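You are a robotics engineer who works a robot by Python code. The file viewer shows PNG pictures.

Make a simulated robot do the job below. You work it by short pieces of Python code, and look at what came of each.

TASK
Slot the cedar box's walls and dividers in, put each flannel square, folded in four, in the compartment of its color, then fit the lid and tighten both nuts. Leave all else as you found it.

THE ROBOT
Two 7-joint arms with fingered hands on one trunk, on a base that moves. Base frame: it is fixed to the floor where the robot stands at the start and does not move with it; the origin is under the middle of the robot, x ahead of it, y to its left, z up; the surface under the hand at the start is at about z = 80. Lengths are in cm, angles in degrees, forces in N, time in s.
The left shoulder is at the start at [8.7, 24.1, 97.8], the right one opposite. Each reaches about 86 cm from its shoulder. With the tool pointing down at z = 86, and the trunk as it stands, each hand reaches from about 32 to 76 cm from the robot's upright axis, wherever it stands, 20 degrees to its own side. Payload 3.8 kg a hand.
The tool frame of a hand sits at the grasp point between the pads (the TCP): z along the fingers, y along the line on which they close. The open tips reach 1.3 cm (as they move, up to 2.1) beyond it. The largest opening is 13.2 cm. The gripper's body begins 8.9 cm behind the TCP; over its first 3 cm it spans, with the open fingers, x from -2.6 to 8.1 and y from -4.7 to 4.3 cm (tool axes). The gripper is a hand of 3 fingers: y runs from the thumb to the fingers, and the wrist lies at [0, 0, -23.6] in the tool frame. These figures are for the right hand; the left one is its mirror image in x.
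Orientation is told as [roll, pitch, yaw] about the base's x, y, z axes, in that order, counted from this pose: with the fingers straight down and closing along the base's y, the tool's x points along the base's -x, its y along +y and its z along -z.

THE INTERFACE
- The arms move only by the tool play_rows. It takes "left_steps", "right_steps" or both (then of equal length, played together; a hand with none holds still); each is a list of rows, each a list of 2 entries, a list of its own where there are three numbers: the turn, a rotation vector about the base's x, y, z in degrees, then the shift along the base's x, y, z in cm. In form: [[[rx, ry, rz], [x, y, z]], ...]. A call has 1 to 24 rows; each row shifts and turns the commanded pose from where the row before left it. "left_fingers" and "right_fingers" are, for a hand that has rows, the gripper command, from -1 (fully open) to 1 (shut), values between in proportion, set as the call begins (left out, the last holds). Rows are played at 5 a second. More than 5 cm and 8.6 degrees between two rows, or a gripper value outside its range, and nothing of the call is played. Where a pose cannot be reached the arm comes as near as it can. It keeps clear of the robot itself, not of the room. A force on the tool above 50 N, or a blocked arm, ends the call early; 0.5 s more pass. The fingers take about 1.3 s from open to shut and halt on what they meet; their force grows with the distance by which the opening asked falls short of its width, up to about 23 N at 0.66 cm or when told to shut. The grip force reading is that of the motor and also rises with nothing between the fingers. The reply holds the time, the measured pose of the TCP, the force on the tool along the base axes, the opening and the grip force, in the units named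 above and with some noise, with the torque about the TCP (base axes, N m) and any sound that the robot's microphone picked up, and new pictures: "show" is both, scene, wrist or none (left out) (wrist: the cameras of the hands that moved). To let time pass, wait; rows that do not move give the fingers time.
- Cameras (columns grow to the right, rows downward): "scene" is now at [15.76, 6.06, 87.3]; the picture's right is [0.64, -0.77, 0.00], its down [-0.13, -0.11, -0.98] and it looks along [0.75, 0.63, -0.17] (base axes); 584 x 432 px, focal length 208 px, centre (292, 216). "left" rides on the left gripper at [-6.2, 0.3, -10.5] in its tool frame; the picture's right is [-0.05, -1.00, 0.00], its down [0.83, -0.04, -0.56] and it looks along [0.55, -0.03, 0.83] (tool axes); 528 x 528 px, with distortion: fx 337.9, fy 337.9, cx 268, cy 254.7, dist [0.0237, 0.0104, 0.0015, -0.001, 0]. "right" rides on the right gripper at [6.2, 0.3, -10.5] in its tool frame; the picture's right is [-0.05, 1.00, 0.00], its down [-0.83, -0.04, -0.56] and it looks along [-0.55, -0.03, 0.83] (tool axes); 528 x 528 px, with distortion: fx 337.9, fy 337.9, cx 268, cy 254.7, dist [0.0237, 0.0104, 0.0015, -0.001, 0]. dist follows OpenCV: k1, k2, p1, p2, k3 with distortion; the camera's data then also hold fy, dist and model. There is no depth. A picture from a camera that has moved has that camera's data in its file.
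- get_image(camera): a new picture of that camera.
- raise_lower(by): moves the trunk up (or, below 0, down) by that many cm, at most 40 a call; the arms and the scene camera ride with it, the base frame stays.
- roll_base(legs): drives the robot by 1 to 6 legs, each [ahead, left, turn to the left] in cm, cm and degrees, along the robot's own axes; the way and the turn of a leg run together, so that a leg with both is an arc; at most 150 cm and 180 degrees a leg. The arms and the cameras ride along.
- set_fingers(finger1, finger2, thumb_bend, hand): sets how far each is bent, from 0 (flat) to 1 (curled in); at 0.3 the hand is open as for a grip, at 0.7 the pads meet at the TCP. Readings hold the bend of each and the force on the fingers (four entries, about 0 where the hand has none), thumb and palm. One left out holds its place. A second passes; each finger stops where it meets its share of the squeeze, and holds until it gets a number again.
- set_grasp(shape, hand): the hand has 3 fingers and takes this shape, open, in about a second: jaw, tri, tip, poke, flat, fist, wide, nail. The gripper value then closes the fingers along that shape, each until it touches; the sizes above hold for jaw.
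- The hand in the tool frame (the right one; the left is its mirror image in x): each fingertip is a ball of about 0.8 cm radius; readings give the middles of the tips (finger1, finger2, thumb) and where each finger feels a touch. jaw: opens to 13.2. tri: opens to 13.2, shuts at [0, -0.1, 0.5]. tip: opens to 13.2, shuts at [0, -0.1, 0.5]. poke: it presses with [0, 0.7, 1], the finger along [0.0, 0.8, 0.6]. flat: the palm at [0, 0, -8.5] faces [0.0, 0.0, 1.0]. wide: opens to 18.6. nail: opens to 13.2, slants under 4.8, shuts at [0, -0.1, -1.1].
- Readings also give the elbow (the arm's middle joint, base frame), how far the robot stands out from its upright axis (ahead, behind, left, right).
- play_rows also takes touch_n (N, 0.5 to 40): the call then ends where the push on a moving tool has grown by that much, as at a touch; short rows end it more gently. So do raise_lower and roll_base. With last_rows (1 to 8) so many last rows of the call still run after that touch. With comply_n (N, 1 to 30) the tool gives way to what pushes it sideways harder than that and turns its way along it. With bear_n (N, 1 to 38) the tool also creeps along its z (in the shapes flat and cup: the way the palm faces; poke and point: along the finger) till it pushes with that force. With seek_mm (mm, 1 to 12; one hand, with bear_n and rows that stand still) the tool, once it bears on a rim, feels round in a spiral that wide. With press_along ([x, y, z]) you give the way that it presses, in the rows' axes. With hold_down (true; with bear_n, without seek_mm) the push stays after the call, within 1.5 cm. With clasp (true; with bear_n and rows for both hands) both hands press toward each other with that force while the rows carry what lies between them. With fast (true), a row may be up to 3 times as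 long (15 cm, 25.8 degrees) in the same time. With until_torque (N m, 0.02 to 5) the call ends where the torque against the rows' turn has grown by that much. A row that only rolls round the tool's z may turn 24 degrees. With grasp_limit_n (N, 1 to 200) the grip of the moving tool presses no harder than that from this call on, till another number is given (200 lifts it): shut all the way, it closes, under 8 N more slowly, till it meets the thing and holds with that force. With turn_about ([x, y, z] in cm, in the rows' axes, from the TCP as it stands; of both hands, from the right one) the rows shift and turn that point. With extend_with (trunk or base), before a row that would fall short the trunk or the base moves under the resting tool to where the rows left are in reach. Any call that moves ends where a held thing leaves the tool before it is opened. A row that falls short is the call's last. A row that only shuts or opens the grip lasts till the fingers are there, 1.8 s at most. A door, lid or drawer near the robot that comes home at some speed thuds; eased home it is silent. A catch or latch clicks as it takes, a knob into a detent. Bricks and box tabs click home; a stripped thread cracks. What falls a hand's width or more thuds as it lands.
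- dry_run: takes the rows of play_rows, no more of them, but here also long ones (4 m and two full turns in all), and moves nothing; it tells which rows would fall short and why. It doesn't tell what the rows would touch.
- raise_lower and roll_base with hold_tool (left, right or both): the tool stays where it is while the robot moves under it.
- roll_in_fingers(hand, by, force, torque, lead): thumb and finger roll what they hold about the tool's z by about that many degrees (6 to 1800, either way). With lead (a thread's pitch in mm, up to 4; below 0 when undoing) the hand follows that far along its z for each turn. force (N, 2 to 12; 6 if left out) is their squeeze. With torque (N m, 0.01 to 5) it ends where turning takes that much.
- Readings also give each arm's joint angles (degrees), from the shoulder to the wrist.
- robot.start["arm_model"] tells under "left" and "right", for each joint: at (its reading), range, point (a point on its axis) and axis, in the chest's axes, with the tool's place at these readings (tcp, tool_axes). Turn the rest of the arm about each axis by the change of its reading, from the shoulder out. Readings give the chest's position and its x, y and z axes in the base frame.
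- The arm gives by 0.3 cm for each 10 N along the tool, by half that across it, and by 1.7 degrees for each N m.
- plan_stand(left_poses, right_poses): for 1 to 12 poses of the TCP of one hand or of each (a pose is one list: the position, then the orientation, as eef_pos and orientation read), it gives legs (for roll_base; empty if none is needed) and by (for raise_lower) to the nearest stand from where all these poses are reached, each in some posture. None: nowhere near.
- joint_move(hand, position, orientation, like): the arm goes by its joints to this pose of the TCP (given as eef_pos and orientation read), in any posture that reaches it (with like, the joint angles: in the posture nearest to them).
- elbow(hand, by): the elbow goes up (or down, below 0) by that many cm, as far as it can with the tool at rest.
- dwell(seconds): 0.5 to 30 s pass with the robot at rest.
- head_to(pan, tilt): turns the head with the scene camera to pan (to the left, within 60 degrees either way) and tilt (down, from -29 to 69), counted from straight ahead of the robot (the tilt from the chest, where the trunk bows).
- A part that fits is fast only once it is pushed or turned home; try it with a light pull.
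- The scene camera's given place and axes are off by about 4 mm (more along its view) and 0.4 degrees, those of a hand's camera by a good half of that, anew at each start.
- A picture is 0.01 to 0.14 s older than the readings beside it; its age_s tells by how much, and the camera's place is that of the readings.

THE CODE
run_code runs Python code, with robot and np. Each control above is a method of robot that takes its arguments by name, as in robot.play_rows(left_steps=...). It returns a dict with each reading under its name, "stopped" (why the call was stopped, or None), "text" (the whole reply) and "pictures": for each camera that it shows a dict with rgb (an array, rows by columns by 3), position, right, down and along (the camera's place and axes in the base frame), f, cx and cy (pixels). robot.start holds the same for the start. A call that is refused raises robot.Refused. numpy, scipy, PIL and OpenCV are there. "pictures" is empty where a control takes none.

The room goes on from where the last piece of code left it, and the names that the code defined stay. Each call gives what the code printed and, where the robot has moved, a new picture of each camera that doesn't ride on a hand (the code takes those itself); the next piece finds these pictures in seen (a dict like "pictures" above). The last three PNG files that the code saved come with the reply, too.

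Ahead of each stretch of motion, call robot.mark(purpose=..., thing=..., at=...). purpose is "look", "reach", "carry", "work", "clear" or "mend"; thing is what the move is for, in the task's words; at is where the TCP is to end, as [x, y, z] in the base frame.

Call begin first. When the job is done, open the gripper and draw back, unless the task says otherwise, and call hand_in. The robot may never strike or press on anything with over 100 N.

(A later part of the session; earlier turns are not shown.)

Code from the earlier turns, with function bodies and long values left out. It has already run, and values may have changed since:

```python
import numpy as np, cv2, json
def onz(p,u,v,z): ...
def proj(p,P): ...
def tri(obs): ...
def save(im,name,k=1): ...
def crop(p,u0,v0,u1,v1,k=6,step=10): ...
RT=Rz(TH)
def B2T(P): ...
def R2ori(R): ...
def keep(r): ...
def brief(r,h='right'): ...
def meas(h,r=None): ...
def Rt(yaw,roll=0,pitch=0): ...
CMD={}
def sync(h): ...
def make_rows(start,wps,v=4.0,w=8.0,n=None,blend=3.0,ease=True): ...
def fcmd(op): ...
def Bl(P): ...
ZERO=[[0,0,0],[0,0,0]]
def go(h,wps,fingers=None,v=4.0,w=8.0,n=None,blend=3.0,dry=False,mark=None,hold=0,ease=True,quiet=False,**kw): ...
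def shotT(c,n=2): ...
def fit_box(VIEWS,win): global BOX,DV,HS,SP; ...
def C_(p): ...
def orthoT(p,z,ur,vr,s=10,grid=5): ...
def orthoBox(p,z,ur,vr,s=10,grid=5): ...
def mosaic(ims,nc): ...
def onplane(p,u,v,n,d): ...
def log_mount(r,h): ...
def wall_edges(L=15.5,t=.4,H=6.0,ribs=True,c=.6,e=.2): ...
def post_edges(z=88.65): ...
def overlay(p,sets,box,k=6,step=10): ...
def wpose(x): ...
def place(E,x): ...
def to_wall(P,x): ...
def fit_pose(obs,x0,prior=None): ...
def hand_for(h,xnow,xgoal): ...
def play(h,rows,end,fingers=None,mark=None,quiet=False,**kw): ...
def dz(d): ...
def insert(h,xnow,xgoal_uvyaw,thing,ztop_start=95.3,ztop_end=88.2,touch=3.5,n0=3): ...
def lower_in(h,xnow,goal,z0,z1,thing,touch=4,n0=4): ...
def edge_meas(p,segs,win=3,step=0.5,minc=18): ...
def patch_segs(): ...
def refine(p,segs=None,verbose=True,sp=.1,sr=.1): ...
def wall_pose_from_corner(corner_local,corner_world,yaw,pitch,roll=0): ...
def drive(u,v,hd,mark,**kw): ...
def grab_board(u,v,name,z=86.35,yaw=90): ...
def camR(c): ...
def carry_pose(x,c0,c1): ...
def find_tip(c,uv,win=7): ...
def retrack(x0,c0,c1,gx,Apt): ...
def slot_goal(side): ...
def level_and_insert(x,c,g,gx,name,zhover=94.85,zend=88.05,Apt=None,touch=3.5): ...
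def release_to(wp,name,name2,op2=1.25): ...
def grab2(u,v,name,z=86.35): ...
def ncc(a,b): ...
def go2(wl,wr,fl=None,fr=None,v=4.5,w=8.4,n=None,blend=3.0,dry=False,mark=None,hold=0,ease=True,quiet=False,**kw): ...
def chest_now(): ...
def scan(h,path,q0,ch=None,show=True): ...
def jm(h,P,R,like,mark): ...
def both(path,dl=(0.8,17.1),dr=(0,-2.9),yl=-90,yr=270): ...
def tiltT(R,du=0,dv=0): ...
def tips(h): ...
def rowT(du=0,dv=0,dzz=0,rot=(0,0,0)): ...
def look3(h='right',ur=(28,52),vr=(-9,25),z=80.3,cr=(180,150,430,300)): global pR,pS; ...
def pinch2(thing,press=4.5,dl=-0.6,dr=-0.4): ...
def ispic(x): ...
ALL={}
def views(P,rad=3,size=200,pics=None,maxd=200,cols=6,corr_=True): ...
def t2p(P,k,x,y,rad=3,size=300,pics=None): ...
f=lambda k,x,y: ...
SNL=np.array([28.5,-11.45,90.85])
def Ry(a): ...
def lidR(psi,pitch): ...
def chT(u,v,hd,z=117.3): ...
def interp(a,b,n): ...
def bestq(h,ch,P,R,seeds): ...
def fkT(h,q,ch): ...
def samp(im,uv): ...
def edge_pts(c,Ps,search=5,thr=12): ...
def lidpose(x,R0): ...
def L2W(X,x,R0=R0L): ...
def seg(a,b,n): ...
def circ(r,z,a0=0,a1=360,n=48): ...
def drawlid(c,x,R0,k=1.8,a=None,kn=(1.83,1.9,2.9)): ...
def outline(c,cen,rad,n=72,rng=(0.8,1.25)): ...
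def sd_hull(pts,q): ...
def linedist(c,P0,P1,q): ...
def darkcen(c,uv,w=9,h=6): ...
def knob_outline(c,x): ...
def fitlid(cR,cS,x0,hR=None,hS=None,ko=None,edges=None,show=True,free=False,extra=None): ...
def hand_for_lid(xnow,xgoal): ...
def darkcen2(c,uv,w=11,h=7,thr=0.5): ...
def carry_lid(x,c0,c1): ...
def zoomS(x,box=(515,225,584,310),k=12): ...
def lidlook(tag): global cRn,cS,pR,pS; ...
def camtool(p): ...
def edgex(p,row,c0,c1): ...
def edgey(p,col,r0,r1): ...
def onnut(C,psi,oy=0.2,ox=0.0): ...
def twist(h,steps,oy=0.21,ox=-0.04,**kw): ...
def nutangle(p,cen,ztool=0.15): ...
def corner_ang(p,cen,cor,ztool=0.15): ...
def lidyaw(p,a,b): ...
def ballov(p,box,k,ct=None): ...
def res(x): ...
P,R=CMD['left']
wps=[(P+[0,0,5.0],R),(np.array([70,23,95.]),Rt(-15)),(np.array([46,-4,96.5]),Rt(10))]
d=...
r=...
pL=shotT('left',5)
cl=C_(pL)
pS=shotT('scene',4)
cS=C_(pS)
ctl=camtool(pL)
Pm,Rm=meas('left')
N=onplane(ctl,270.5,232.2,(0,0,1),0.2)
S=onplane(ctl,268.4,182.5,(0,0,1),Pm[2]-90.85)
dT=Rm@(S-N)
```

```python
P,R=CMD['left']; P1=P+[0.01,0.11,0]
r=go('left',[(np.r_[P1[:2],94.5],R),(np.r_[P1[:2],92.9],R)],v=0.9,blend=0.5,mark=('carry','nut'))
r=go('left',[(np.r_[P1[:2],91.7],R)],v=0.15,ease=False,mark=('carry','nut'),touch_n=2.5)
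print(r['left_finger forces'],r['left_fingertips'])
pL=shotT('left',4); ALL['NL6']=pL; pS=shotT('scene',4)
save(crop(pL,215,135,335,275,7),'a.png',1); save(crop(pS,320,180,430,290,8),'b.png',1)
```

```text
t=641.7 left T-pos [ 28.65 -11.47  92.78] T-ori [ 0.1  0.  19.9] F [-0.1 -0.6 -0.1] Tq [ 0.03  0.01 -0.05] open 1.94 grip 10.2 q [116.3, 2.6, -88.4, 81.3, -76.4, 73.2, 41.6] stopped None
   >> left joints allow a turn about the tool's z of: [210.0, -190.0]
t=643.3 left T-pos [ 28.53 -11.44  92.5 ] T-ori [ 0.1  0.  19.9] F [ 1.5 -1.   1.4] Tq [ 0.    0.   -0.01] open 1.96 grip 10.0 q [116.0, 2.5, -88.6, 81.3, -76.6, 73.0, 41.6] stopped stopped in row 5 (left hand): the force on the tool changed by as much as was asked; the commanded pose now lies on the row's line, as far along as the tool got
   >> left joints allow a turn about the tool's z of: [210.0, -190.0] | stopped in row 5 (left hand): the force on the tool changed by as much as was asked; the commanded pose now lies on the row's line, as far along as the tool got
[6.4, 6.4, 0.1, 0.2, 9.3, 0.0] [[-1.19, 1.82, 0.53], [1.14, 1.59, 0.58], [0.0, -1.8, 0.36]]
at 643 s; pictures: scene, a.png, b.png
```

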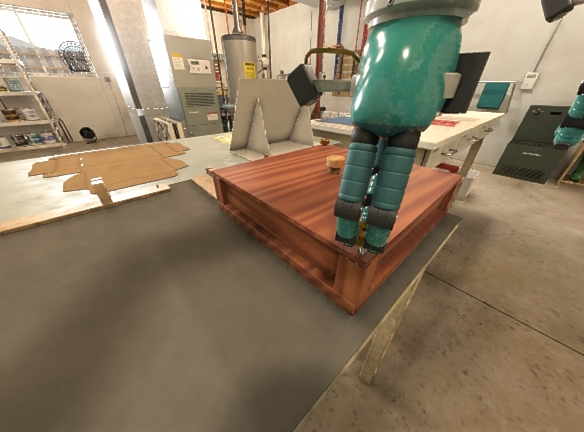

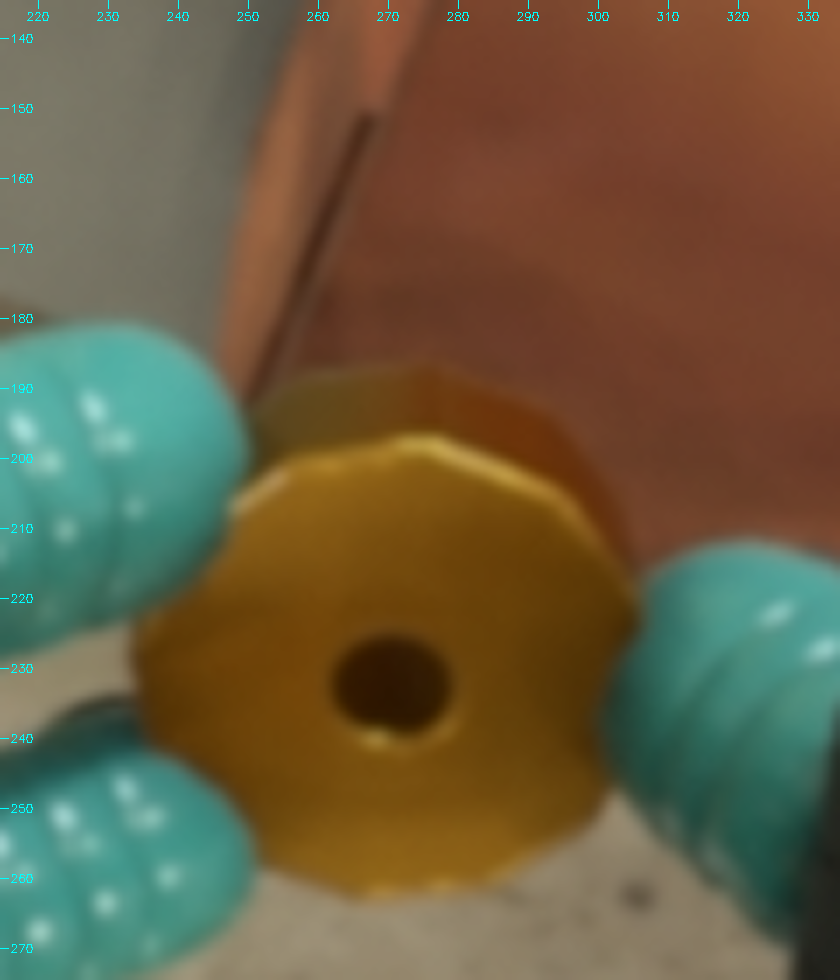

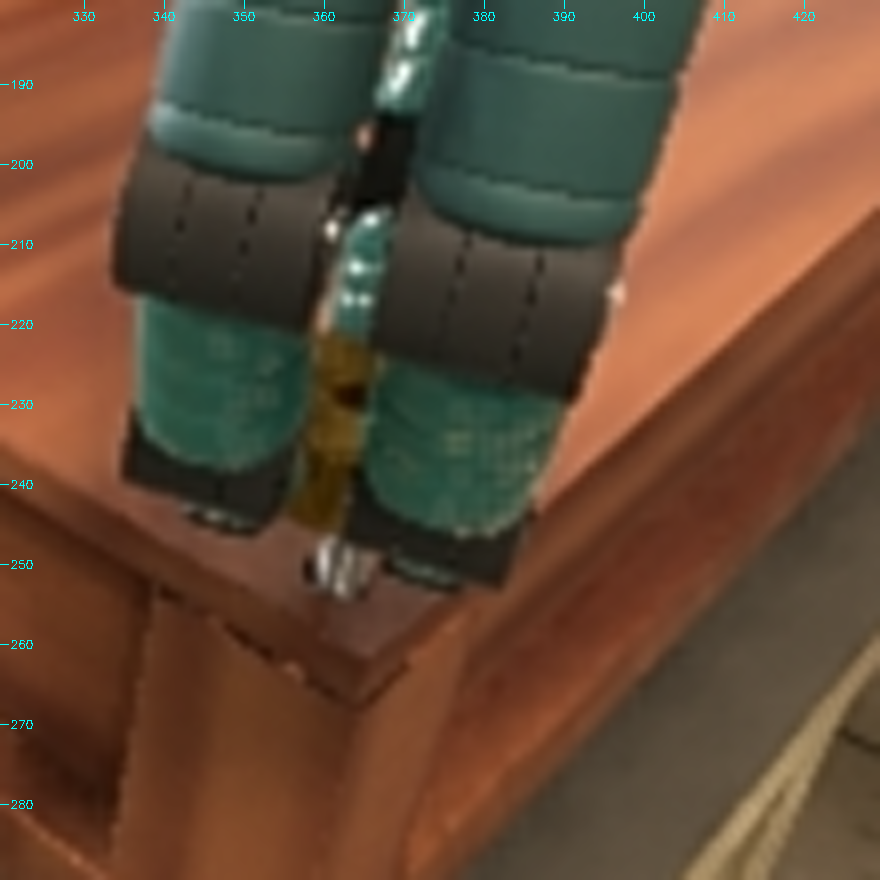

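```python
cS=C_(pS); Pm6,Rm6=meas('left')
p5=ALL['NL5']; p6=ALL['NL6']
def enh(p,box,k):
    im=crop(p,*box,k).astype(float); lo,hi=np.percentile(im,1),np.percentile(im,97); return np.clip((im-lo)/(hi-lo)*255,0,255).astype(np.uint8)
save(np.hstack([enh(p5,(220,60,340,230),5),enh(p6,(220,60,340,230),5)]),'a.png',1)
save(np.hstack([cv2.resize(p5['rgb'],None,fx=1.2,fy=1.2),cv2.resize(p6['rgb'],None,fx=1.2,fy=1.2)]),'b.png',1)
S0_=onz(cS,363.9,242.2,90.85); print('axis at nut top px',proj(cS,np.r_[S0_[:2],92.3]).round(1),'nut hole',onz(cS,363.2,228.6,92.3).round(2),'stud',S0_.round(2))
```

```text
axis at nut top px [366.6 230.7] nut hole [ 28.89 -11.52  92.3 ] stud [ 28.46 -11.46  90.85]
at 643 s; pictures: a.png, b.png
```

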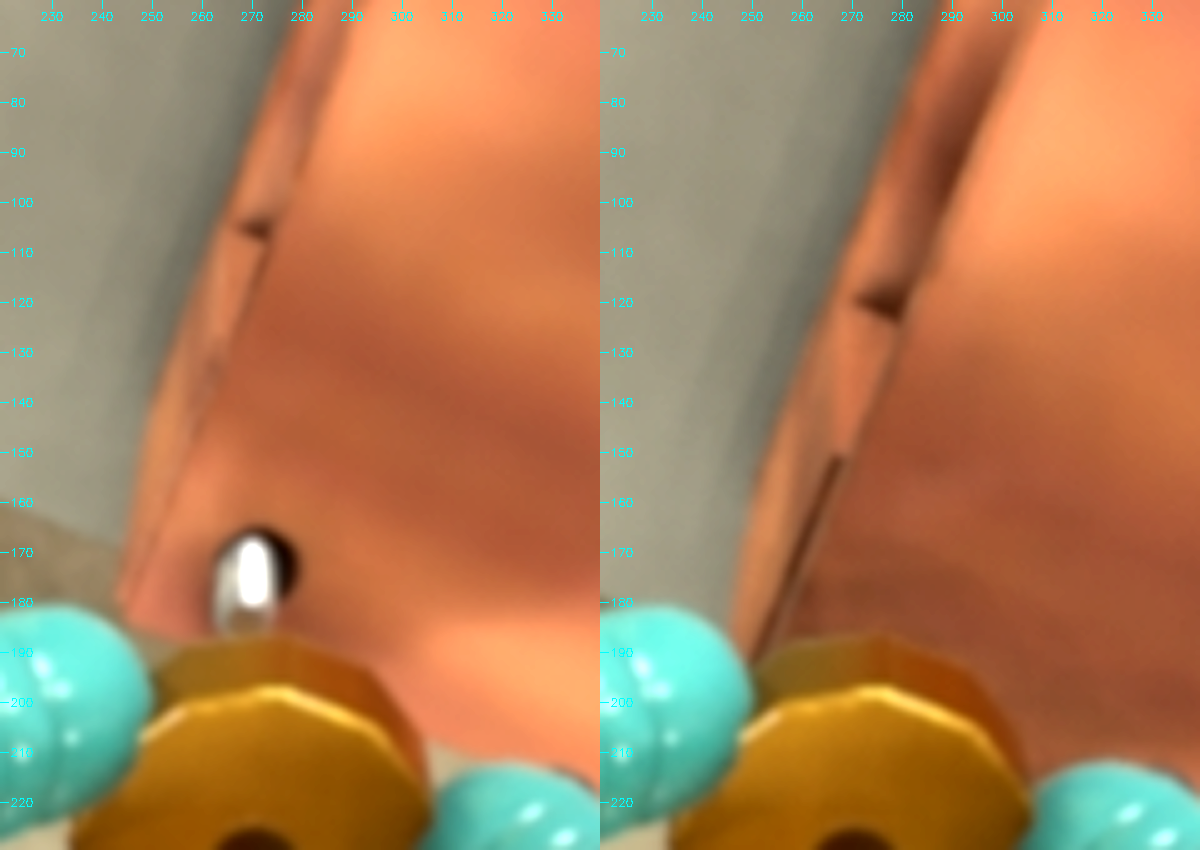

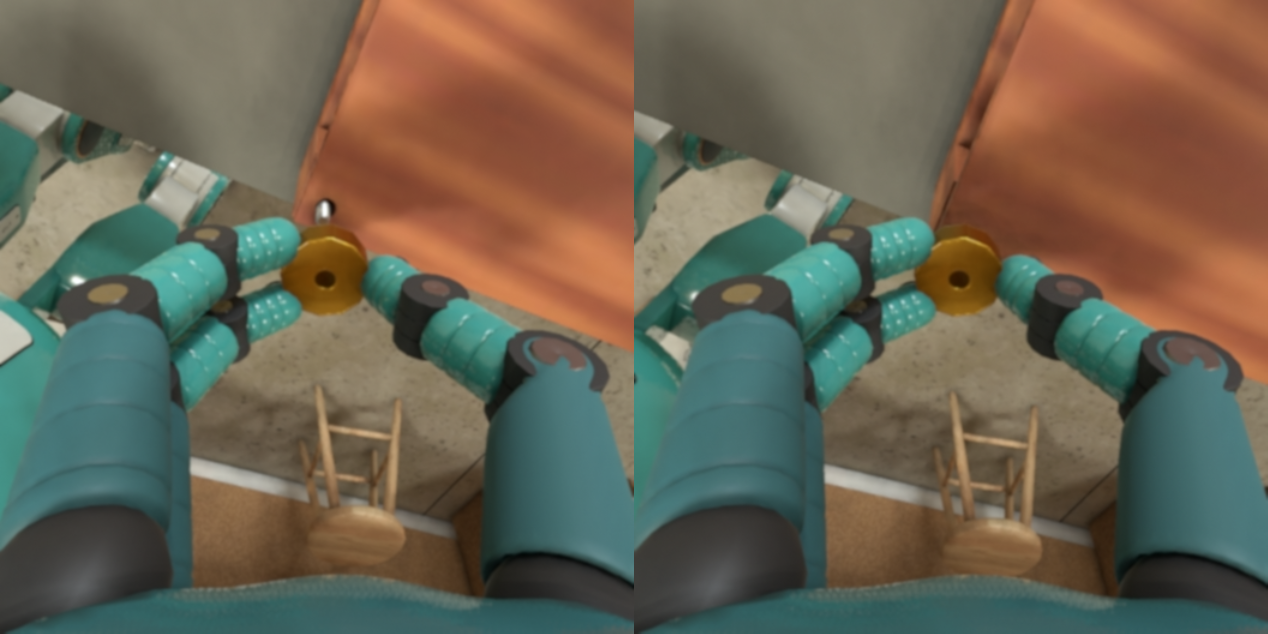

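```python
def edge_along(p,pts,axis,w=7):
    out=[]
    for u,v in pts:
        s_=np.arange(-w,w+.01,.25); d=np.array([1,0.]) if axis=='x' else np.array([0,1.])
        pr=np.mean([samp(p['rgb'],np.array([u,v])+k*d[::-1]*0.5+s_[:,None]*d) for k in (-1,0,1)],0); f=(pr[:,0]-pr[:,2])/(pr.sum(1)+1) if axis=='y' else pr[:,0]
        g=np.abs(f[8:]-f[:-8]); j=np.argmax(g); ww=np.clip(g-0.6*g[j],0,None)*(np.abs(np.arange(len(g))-j)<10); out.append(np.array([u,v])+d*(s_[4:-4]*ww).sum()/ww.sum())
    return np.array(out)
res_={}
for nm,p,z,ne,le in [('before',p5,96.07-89.45,[(420,252),(450,262),(480,273),(510,284)],[(316,5),(307,25),(299,45),(290.5,68)]),('now',p6,92.5-89.45,[(440,283),(470,296),(500,309),(520,317)],[(332,5),(323,25),(314,45),(305.5,66)])]:
    a=edge_along(p,ne,'y',9); b=edge_along(p,le,'x',5)
    Ra=Rt(20)
    A_=np.array([Ra@onplane(ctl,*u,(0,0,1),z) for u in a]); B_=np.array([Ra@onplane(ctl,*u,(0,0,1),z) for u in b])
    print(nm,'near edge px',a.round(1).tolist(),'\n  ',A_[:,:2].round(2).tolist(),'\n  left edge px',b.round(1).tolist(),'\n  ',B_[:,:2].round(2).tolist())
print('stud rel before',(Rt(20)@S).round(2),'nut rel',(Rt(20)@N).round(2))
```

```text
before near edge px [[420.0, 252.1], [450.0, 263.8], [480.0, 275.6], [510.0, 287.1]] 
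   [[-1.13, -10.65], [-1.13, -12.96], [-1.13, -15.36], [-1.12, -17.83]] 
  left edge px [[315.2, 5.0], [307.1, 25.0], [299.2, 45.0], [289.4, 68.0]] 
   [[7.41, 1.17], [6.67, 1.18], [5.88, 1.18], [4.9, 1.21]]
now near edge px [[440.0, 276.1], [470.0, 297.4], [500.0, 301.3], [520.0, 317.7]] 
   [[-0.56, -9.88], [-1.11, -12.31], [-0.7, -13.99], [-1.21, -15.89]] 
  left edge px [[331.8, 5.0], [323.6, 25.0], [315.1, 45.0], [306.3, 66.0]] 
   [[7.33, 0.96], [6.74, 0.96], [6.12, 0.96], [5.41, 0.96]]
stud rel before [-0.08  0.16 -5.22] nut rel [-0.09  0.06 -0.2 ]
at 643 s; pictures: none, as the robot has not moved
```

```python
robot.mark(purpose='carry',thing='nut',at=Bl([28.5,-11.58,91.6]))
r=keep(robot.play_rows(left_steps=[rowT(0,-0.07),rowT(0,-0.07)]+[ZERO]*8,bear_n=2.5)); sync('left'); brief(r,'left'); print(r['left_finger forces'],r['left_fingertips'],r.get('left_mean force'))
pL=shotT('left',4); ALL['NL7']=pL; pS=shotT('scene',4)
save(crop(pL,215,135,335,275,7),'a.png',1); save(crop(pS,320,180,430,290,8),'b.png',1)
```

```text
t=645.4 left T-pos [ 28.52 -11.54  92.52] T-ori [ 0.1  0.  19.9] F [0.8 0.6 2.5] Tq [ 0.04  0.02 -0.01] open 1.96 grip 9.6 q [116.0, 2.3, -88.6, 81.0, -76.6, 73.0, 41.5] stopped None
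   >> left joints allow a turn about the tool's z of: [210.0, -190.0]
[6.3, 6.4, 0.0, 0.0, 9.3, 0.0] [[-1.19, 1.82, 0.53], [1.14, 1.59, 0.58], [0.0, -1.8, 0.36]] [-0.33, 0.46, 1.94]
at 645 s; pictures: scene, a.png, b.png
```

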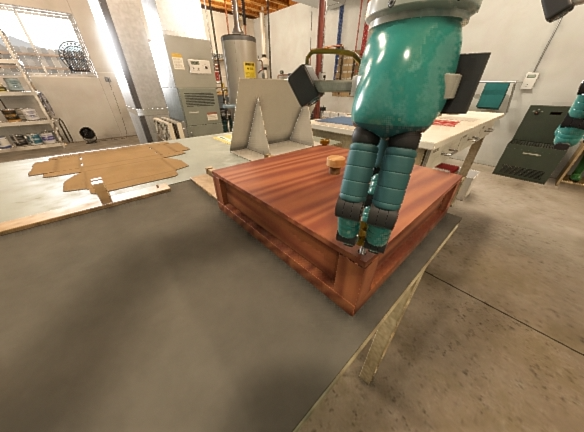

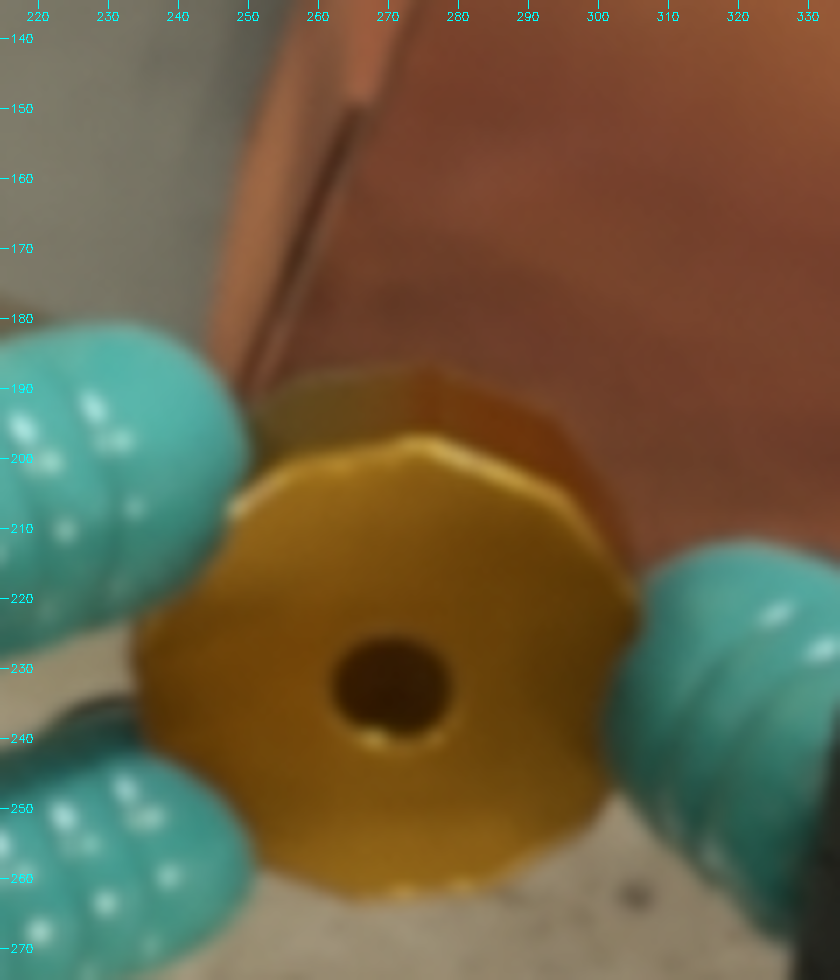

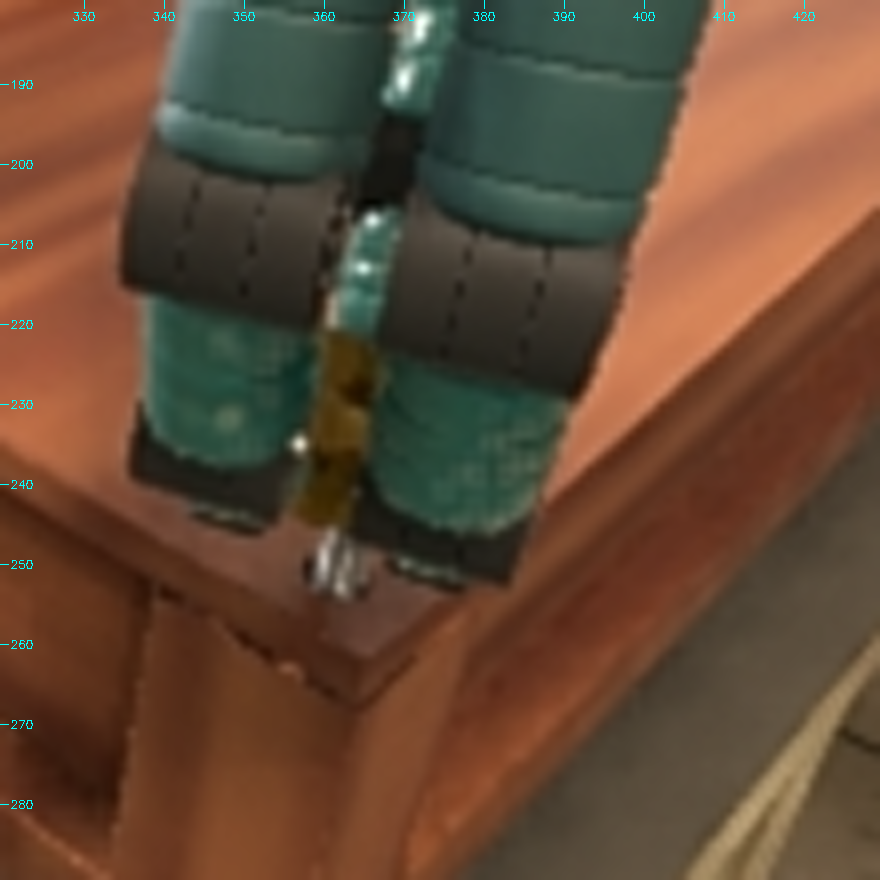

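```python
robot.mark(purpose='carry',thing='nut',at=Bl([28.5,-11.58,91.6]))
r=keep(robot.play_rows(left_steps=[ZERO]*4,left_fingers=1.0,grasp_limit_n=15,bear_n=4,seek_mm=3)); sync('left'); brief(r,'left'); print(r['left_finger forces'],r['left_fingertips'],r.get('left_mean force'))
pL=shotT('left',4); ALL['NL8']=pL; pS=shotT('scene',4)
save(crop(pL,215,135,335,275,7),'a.png',1); save(crop(pS,320,180,430,290,8),'b.png',1)
```

```text
t=651.3 left T-pos [ 28.46 -11.58  91.52] T-ori [ 0.5  0.2 19.8] F [-0.2 -0.8  0.6] Tq [-0.02  0.01  0.03] open 2.03 grip 14.8 q [115.1, 1.4, -89.3, 80.2, -77.0, 72.6, 41.4] stopped stopped in row 4 (left hand): it sank and bears again, or is held from two sides; the commanded pose is now the measured one
   >> left joints allow a turn about the tool's z of: [210.0, -190.0] | the left tool went since the first touch: [-0.16, -0.15, -1.03] | stopped in row 4 (left hand): it sank and bears again, or is held from two sides; the commanded pose is now the measured one
[8.8, 8.8, 0.1, 0.0, 14.0, 0.0] [[-1.14, 1.68, 0.38], [1.14, 1.59, 0.58], [0.0, -1.8, 0.36]] [-0.25, -0.09, 1.44]
at 651 s; pictures: scene, a.png, b.png
```

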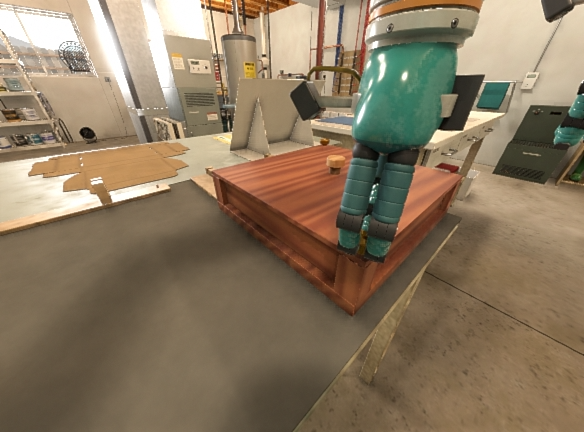

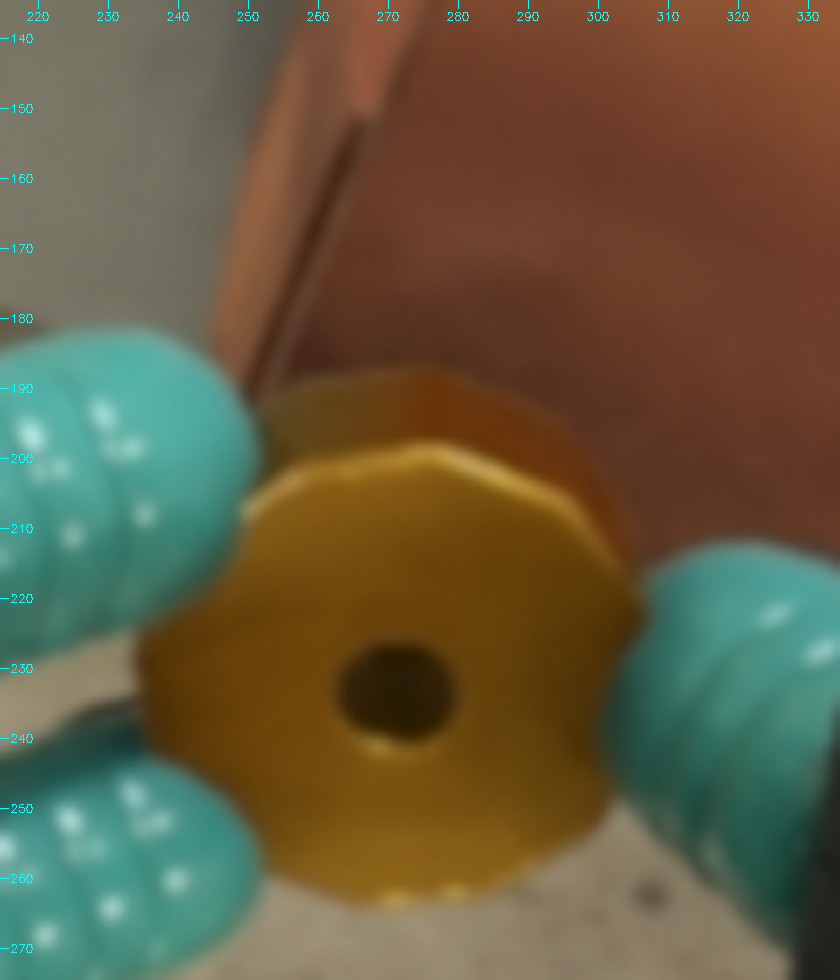

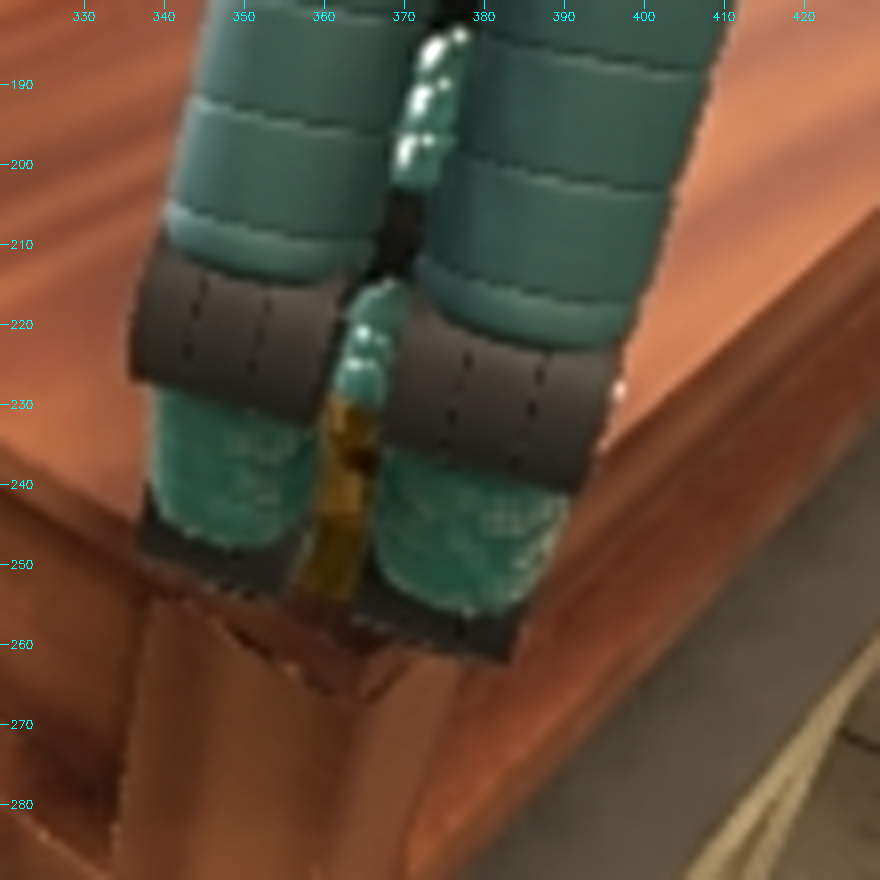

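```python
d=robot.dry_run(left_steps=[[[0,0,-8.5],[0,0,0]]]*23); print(d['text'])
if 'every row is in reach' in d['text']:
    robot.mark(purpose='work',thing='nut',at=Bl([28.46,-11.5,91.45]))
    off=RT@meas('left')[1]@np.array([0.05,0.1,0.0])
    rows=[ZERO]+[[[0,0,-8.5],[0,0,0]]]*23
    r=keep(robot.play_rows(left_steps=rows,bear_n=3,until_torque=0.15,turn_about=[float(a) for a in off],left_fingers=1.0,grasp_limit_n=10)); sync('left'); brief(r,'left')
    print(r['left_finger forces'],r['left_fingertips'])
    pL=shotT('left',4); ALL['NL9']=pL; pS=shotT('scene',4)
    save(crop(pL,215,135,335,275,7),'a.png',1); save(crop(pS,320,180,430,290,8),'b.png',1)
```

```text
every row is in reach
left fingertips at the last pose, as now bent (base frame): [[30.4, -1.0, 91.0], [32.5, 0.3, 90.9], [29.8, 2.7, 91.0]]
t=656.5 left T-pos [ 28.5  -11.4   91.29] T-ori [   0.5    0.6 -175.6] F [2.8 1.5 2.2] Tq [-0.   -0.01  0.01] open 1.89 grip 10.2 q [108.4, 1.7, -82.8, 82.3, -86.4, 79.2, -151.5] stopped None
   >> left joints allow a turn about the tool's z of: [20.0, -360.0]
[5.5, 7.0, 0.0, 0.1, 9.7, 0.0] [[-1.17, 1.72, 0.5], [1.14, 1.59, 0.58], [-0.09, -1.87, 0.35]]
at 656 s; pictures: scene, a.png, b.png
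```

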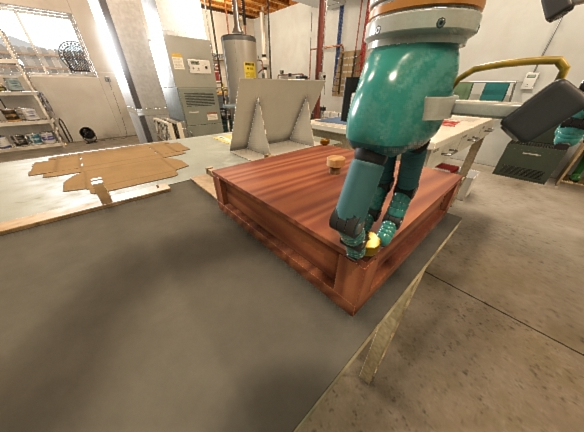

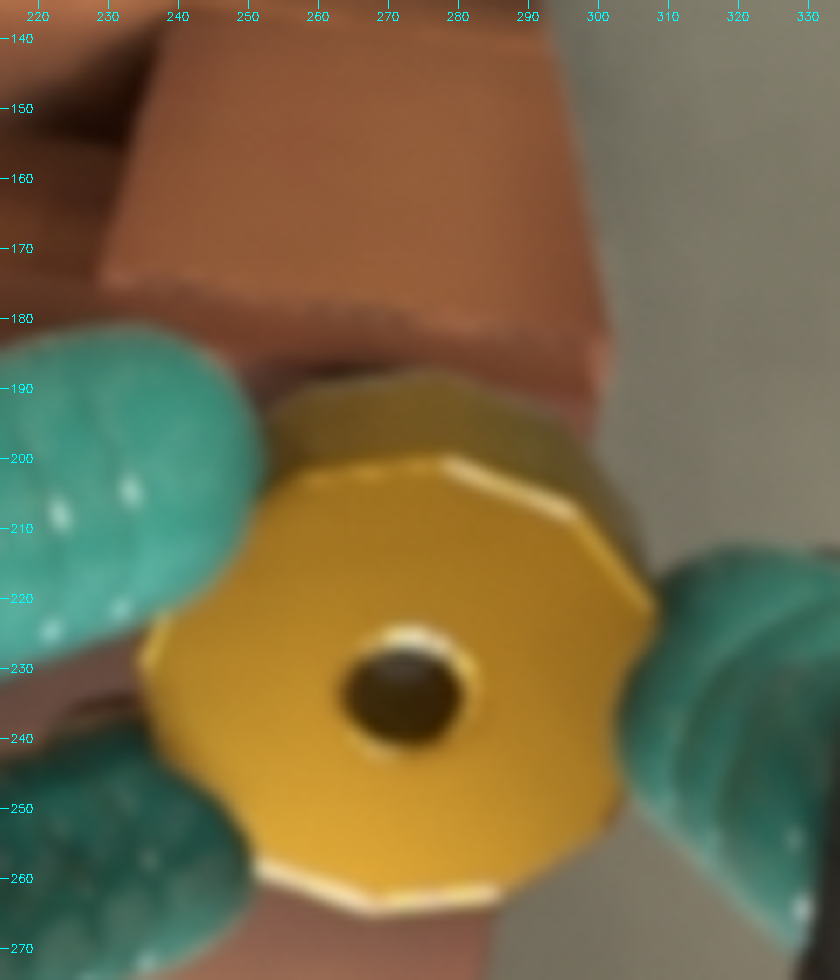

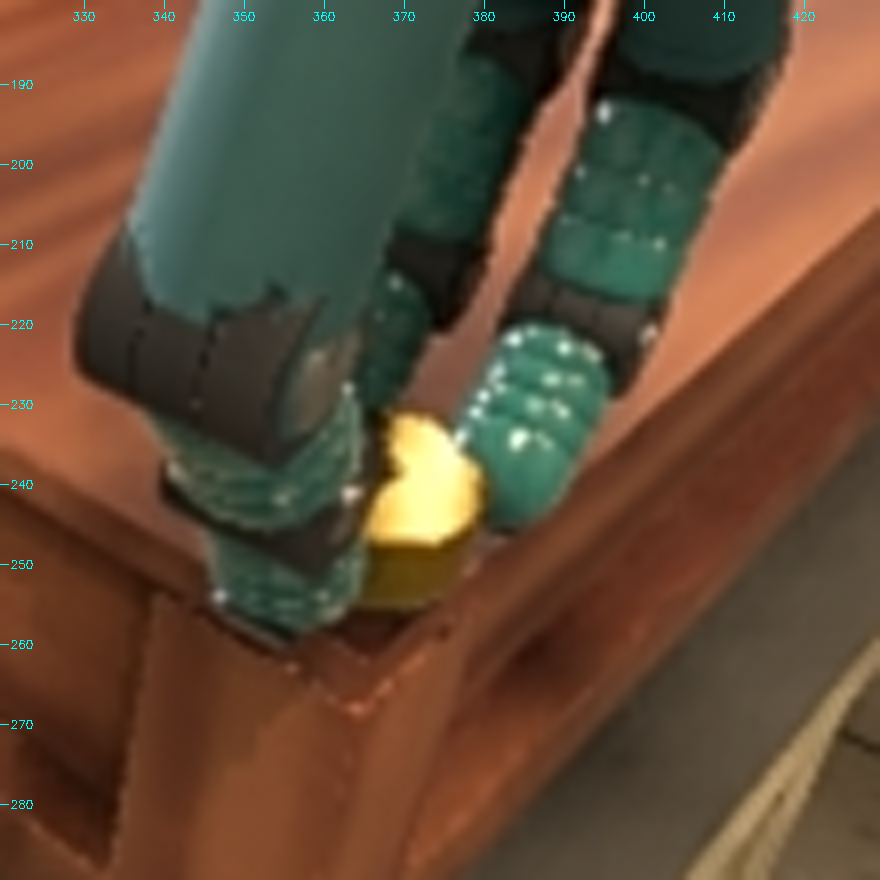

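```python
C2=np.array([28.51,-11.48,91.40])
def roll_rows(sg,total=240):
    n=int(total//24)-1; return [[[0,0,sg*a],[0,0,0]] for a in [12]+[24]*n+[12]]
def stroke(C,total=240,grip=10,tq=0.12):
    h='left'; P,R=CMD[h]; psi_=R2ori(R)[2]
    robot.mark(purpose='work',thing='nut',at=Bl(C))
    rows=[ZERO]+make_rows(CMD[h],[(C,Rt(psi_))],v=1.0,n=1)+roll_rows(1,total)
    r=play(h,rows,(C,Rt(psi_+total)),fingers=fcmd(3.7),quiet=True)
    if r['stopped']: brief(r,h); return r
    r=keep(robot.play_rows(left_steps=[ZERO],left_fingers=1.0,grasp_limit_n=grip))
    print('  grip',r['time'],r['left_opening'],r['left_finger_force'],np.round(RT.T@np.array(r['left_force']),1),meas(h)[0].round(2))
    r=play(h,roll_rows(-1,total),(C,Rt(psi_)),until_torque=tq)
    return r
for i in range(2):
    r=stroke(C2-[0,0,0.067*i])
    if r['stopped'] or np.linalg.norm(r['left_force'])>7: break
pL=shotT('left',4); ALL['NL10']=pL
save(crop(pL,215,135,335,275,7),'a.png',1)
```

```text
grip 661.6 2.05 4.8 [ 0.4 -0.5  0. ] [ 28.17 -11.47  91.48]
t=664.3 left T-pos [ 28.53 -11.51  91.35] T-ori [   0.    -0.3 -175.6] F [ 4.2 -1.2  0.2] Tq [ 0.   -0.02  0.01] open 1.98 grip 10.2 q [107.5, 1.3, -82.0, 80.9, -86.2, 80.1, -152.5] stopped None
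   >> left joints allow a turn about the tool's z of: [20.0, -330.0]
  grip 669.9 2.02 9.7 [-0.9  0.4 -0.6] [ 28.28 -11.53  91.55]
t=672.5 left T-pos [ 28.58 -11.59  91.28] T-ori [   0.2   -0.2 -175.7] F [ 4.6 -1.9  0.6] Tq [-0.02 -0.07  0.02] open 1.94 grip 10.2 q [107.0, 1.2, -81.6, 81.0, -87.1, 80.5, -152.5] stopped None
   >> left joints allow a turn about the tool's z of: [20.0, -330.0]
at 673 s; pictures: scene, a.png
```

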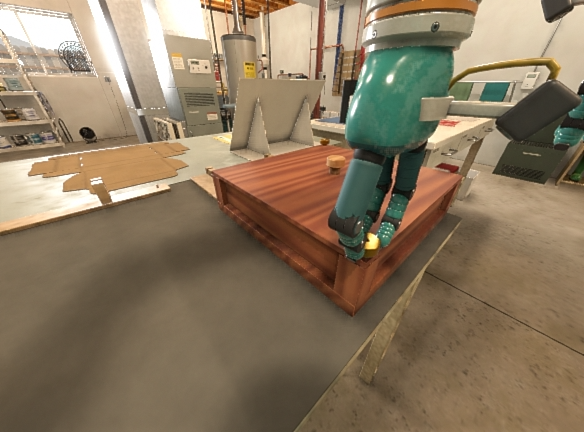

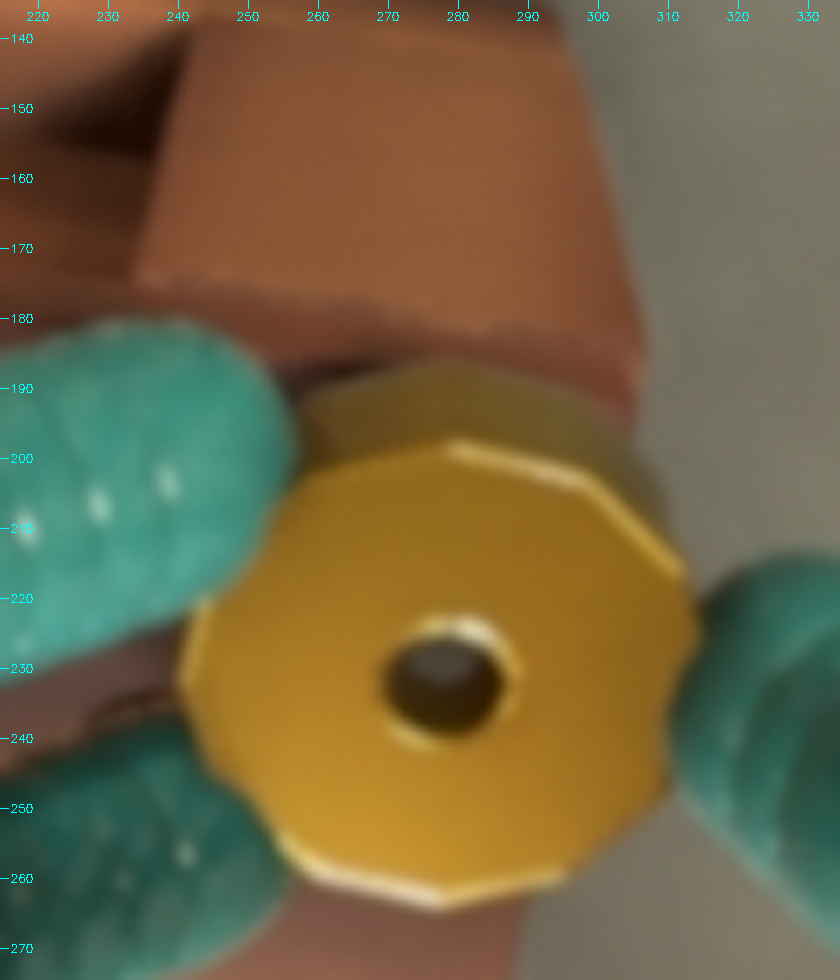

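```python
C2=np.array([28.60,-11.50,91.40])
for i in range(2,8):
    r=stroke(C2-[0,0,0.06*i])
    if r['stopped'] or np.linalg.norm(r['left_force'])>7 or abs(r['left_torque'][2])>0.09: break
print(i)
pL=shotT('left',4); ALL['NL11']=pL
save(crop(pL,215,135,335,275,7),'a.png',1)
```

```text
grip 678.5 2.2 5.8 [-1.   0.5  0.2] [ 28.31 -11.49  91.29]
t=681.2 left T-pos [ 28.44 -11.5   91.29] T-ori [   0.1   -0.2 -175.7] F [ 2.6  1.4 -0.4] Tq [-0.02 -0.    0.01] open 2.1 grip 9.6 q [106.6, 1.0, -81.2, 81.0, -87.4, 80.9, -152.6] stopped None
   >> left joints allow a turn about the tool's z of: [20.0, -330.0]
  grip 686.3 2.27 4.5 [0.3 0.5 0.5] [ 28.27 -11.65  91.28]
t=689.0 left T-pos [ 28.42 -11.43  91.18] T-ori [   0.    -0.4 -175.9] F [ 1.6  2.1 -0.4] Tq [-0.03 -0.02  0.01] open 1.98 grip 10.4 q [106.6, 1.2, -81.4, 81.0, -87.2, 80.7, -152.9] stopped None
   >> left joints allow a turn about the tool's z of: [20.0, -360.0]
  grip 694.1 2.08 4.7 [-1.2  0.5 -0.5] [ 28.32 -11.54  91.25]
t=696.8 left T-pos [ 28.52 -11.61  91.21] T-ori [  -0.2   -0.4 -175.6] F [3.3 1.6 0.2] Tq [ 0.03 -0.01  0.03] open 2.1 grip 10.0 q [106.4, 0.9, -81.2, 80.5, -87.3, 81.2, -152.8] stopped None
   >> left joints allow a turn about the tool's z of: [20.0, -360.0]
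  grip 702.0 2.05 10.9 [-0.1  0.4 -1. ] [ 28.32 -11.49  91.03]
t=704.2 left T-pos [ 28.46 -11.35  91.08] T-ori [ -0.1  -0.1 -99.1] F [ 1.7  1.  -0.4] Tq [ 0.01 -0.04 -0.1 ] open 1.99 grip 10.3 q [107.3, 1.6, -82.5, 81.6, -86.5, 79.5, -75.8] stopped stopped in row 9 (left hand): the torque grew by the amount asked; the commanded pose is now the measured one
   >> left joints allow a turn about the tool's z of: [90.0, -250.0] | stopped in row 9 (left hand): the torque grew by the amount asked; the commanded pose is now the measured one
5
at 704 s; pictures: scene, a.png
```

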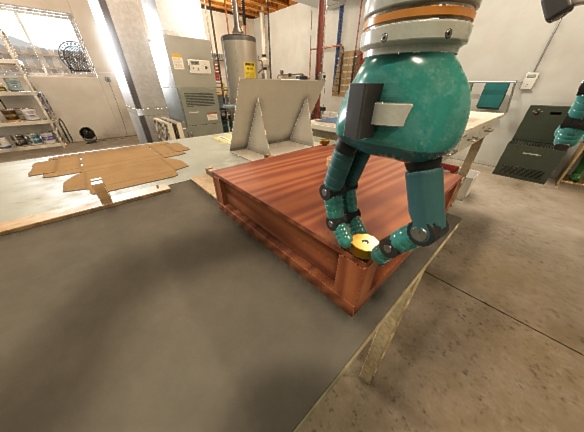

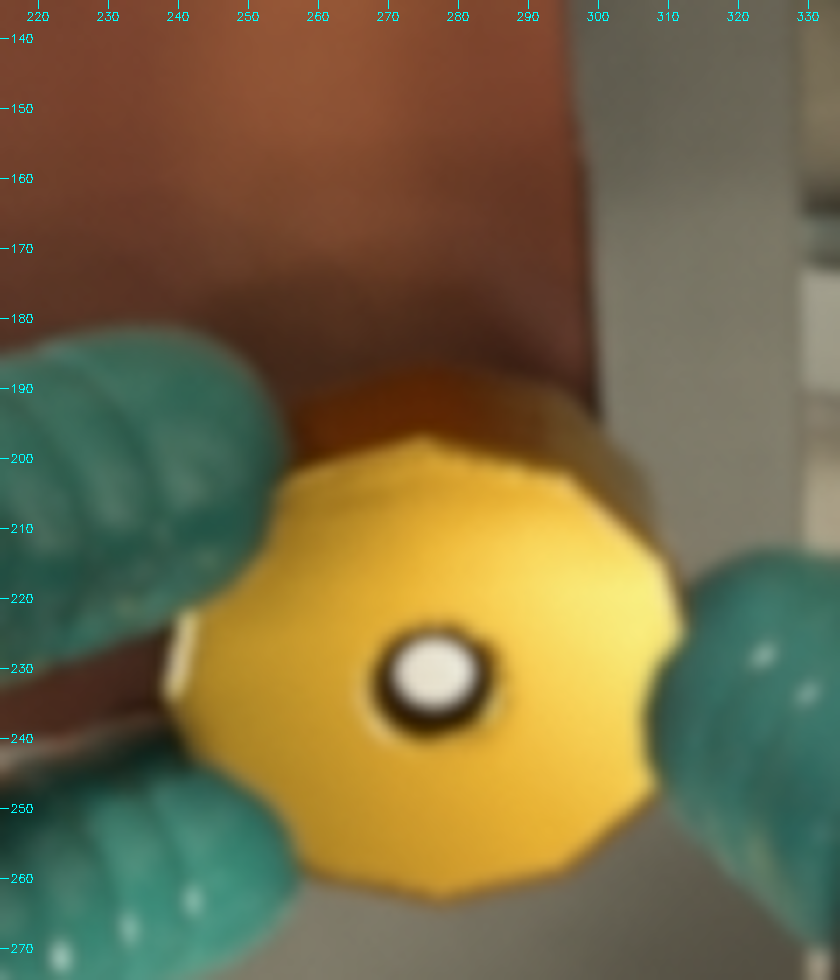

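```python
print(corner_ang(ALL['NL11'],(276.2,231.8),(275,196.7)),corner_ang(ALL['NL11'],(276.2,231.8),(277.5,263)))
robot.mark(purpose='work',thing='nut',at=Bl(meas('left')[0]))
r=keep(robot.play_rows(left_steps=[ZERO]*2,left_fingers=1.0,grasp_limit_n=200)); brief(r,'left')
r=twist('left',[3]*20,ox=0.05,oy=0.0,until_torque=0.45)
pL=shotT('left',4); ALL['NL12']=pL
save(crop(pL,215,135,335,275,7),'a.png',1)
```

```text
26.2 26.6
t=704.9 left T-pos [ 28.41 -11.34  91.05] T-ori [ -0.1  -0.2 -99.1] F [ 1.2  0.2 -0.4] Tq [-0.05 -0.06 -0.11] open 1.98 grip 23.2 q [107.4, 1.5, -82.6, 81.6, -86.5, 79.4, -75.8] stopped None
   >> left joints allow a turn about the tool's z of: [90.0, -250.0]
t=709.8 left T-pos [ 28.59 -11.2   91.07] T-ori [  -0.1    0.1 -126.3] F [ 1.   0.4 -0.7] Tq [-0.02 -0.02  0.38] open 1.93 grip 23.3 q [107.0, 1.4, -82.3, 81.4, -86.8, 80.1, -103.0] stopped stopped in row 11 (left hand): the torque grew by the amount asked; the commanded pose is now the measured one
   >> left joints allow a turn about the tool's z of: [60.0, -280.0] | stopped in row 11 (left hand): the torque grew by the amount asked; the commanded pose is now the measured one
[14.1, 18.1, 0.0, 0.0, 23.4, 0.0] [[-1.23, 1.56, 0.56], [1.17, 1.2, 0.4], [0.03, -2.05, 0.41]]
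at 710 s; pictures: scene, a.png
```

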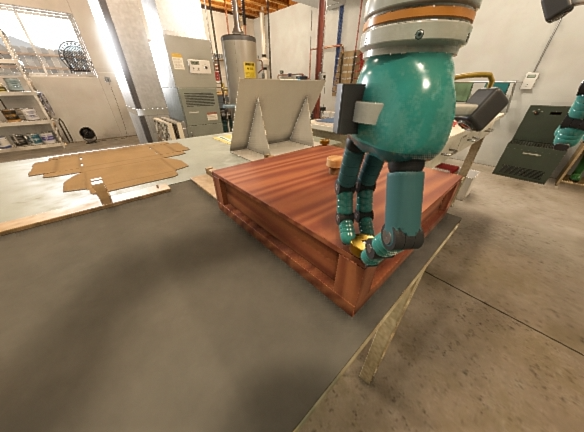

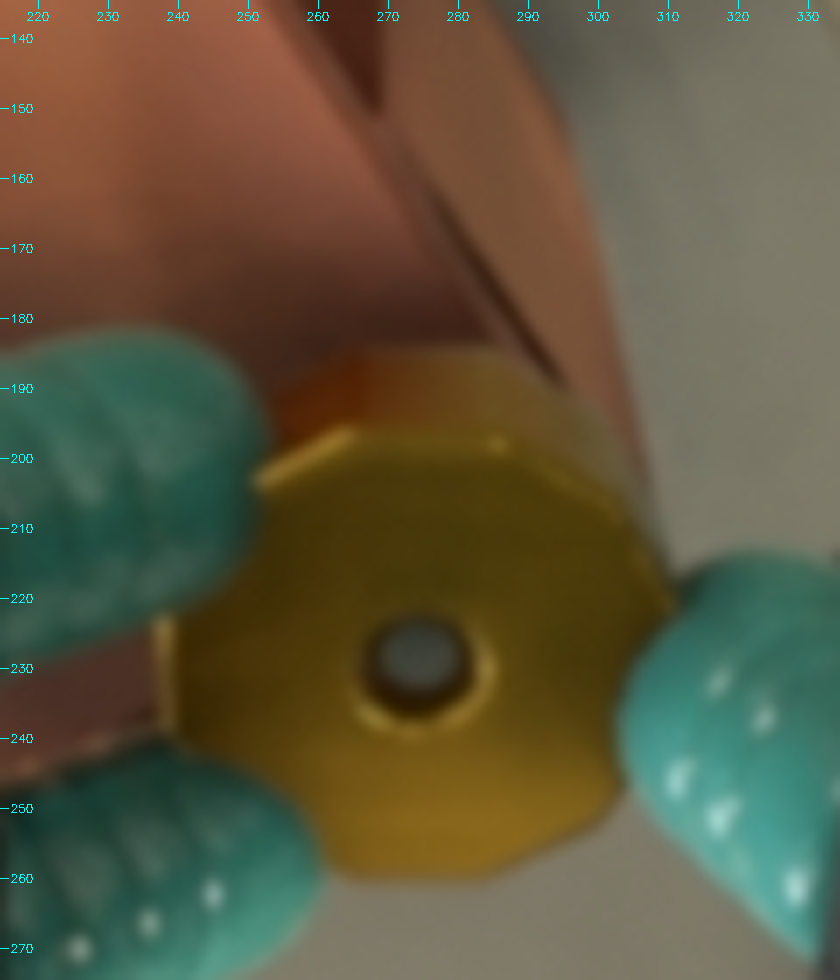

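```python
print(corner_ang(ALL['NL12'],(274.3,230),(265,195.5)),corner_ang(ALL['NL12'],(274.3,230),(286,197)))
r=twist('left',[1.5]*7,ox=0.0,oy=-0.05,until_torque=0.14)
print(r.get('left_mean force'))
pL=shotT('left',4); ALL['NL13']=pL
save(crop(pL,215,135,335,275,7),'a.png',1)
```

```text
10.4 9.9
t=711.5 left T-pos [ 28.72 -11.22  91.01] T-ori [   0.2    0.4 -137.2] F [ 5.4  4.2 -0.2] Tq [-0.01 -0.04  0.16] open 1.87 grip 22.4 q [106.9, 1.5, -82.3, 81.6, -87.3, 80.3, -113.8] stopped None
   >> left joints allow a turn about the tool's z of: [50.0, -290.0]
[15.3, 9.8, 0.0, 0.1, 17.2, 0.0] [[-1.24, 1.64, 0.5], [1.13, 0.91, 0.39], [-0.09, -1.9, 0.31]]
None
at 711 s; pictures: scene, a.png
```

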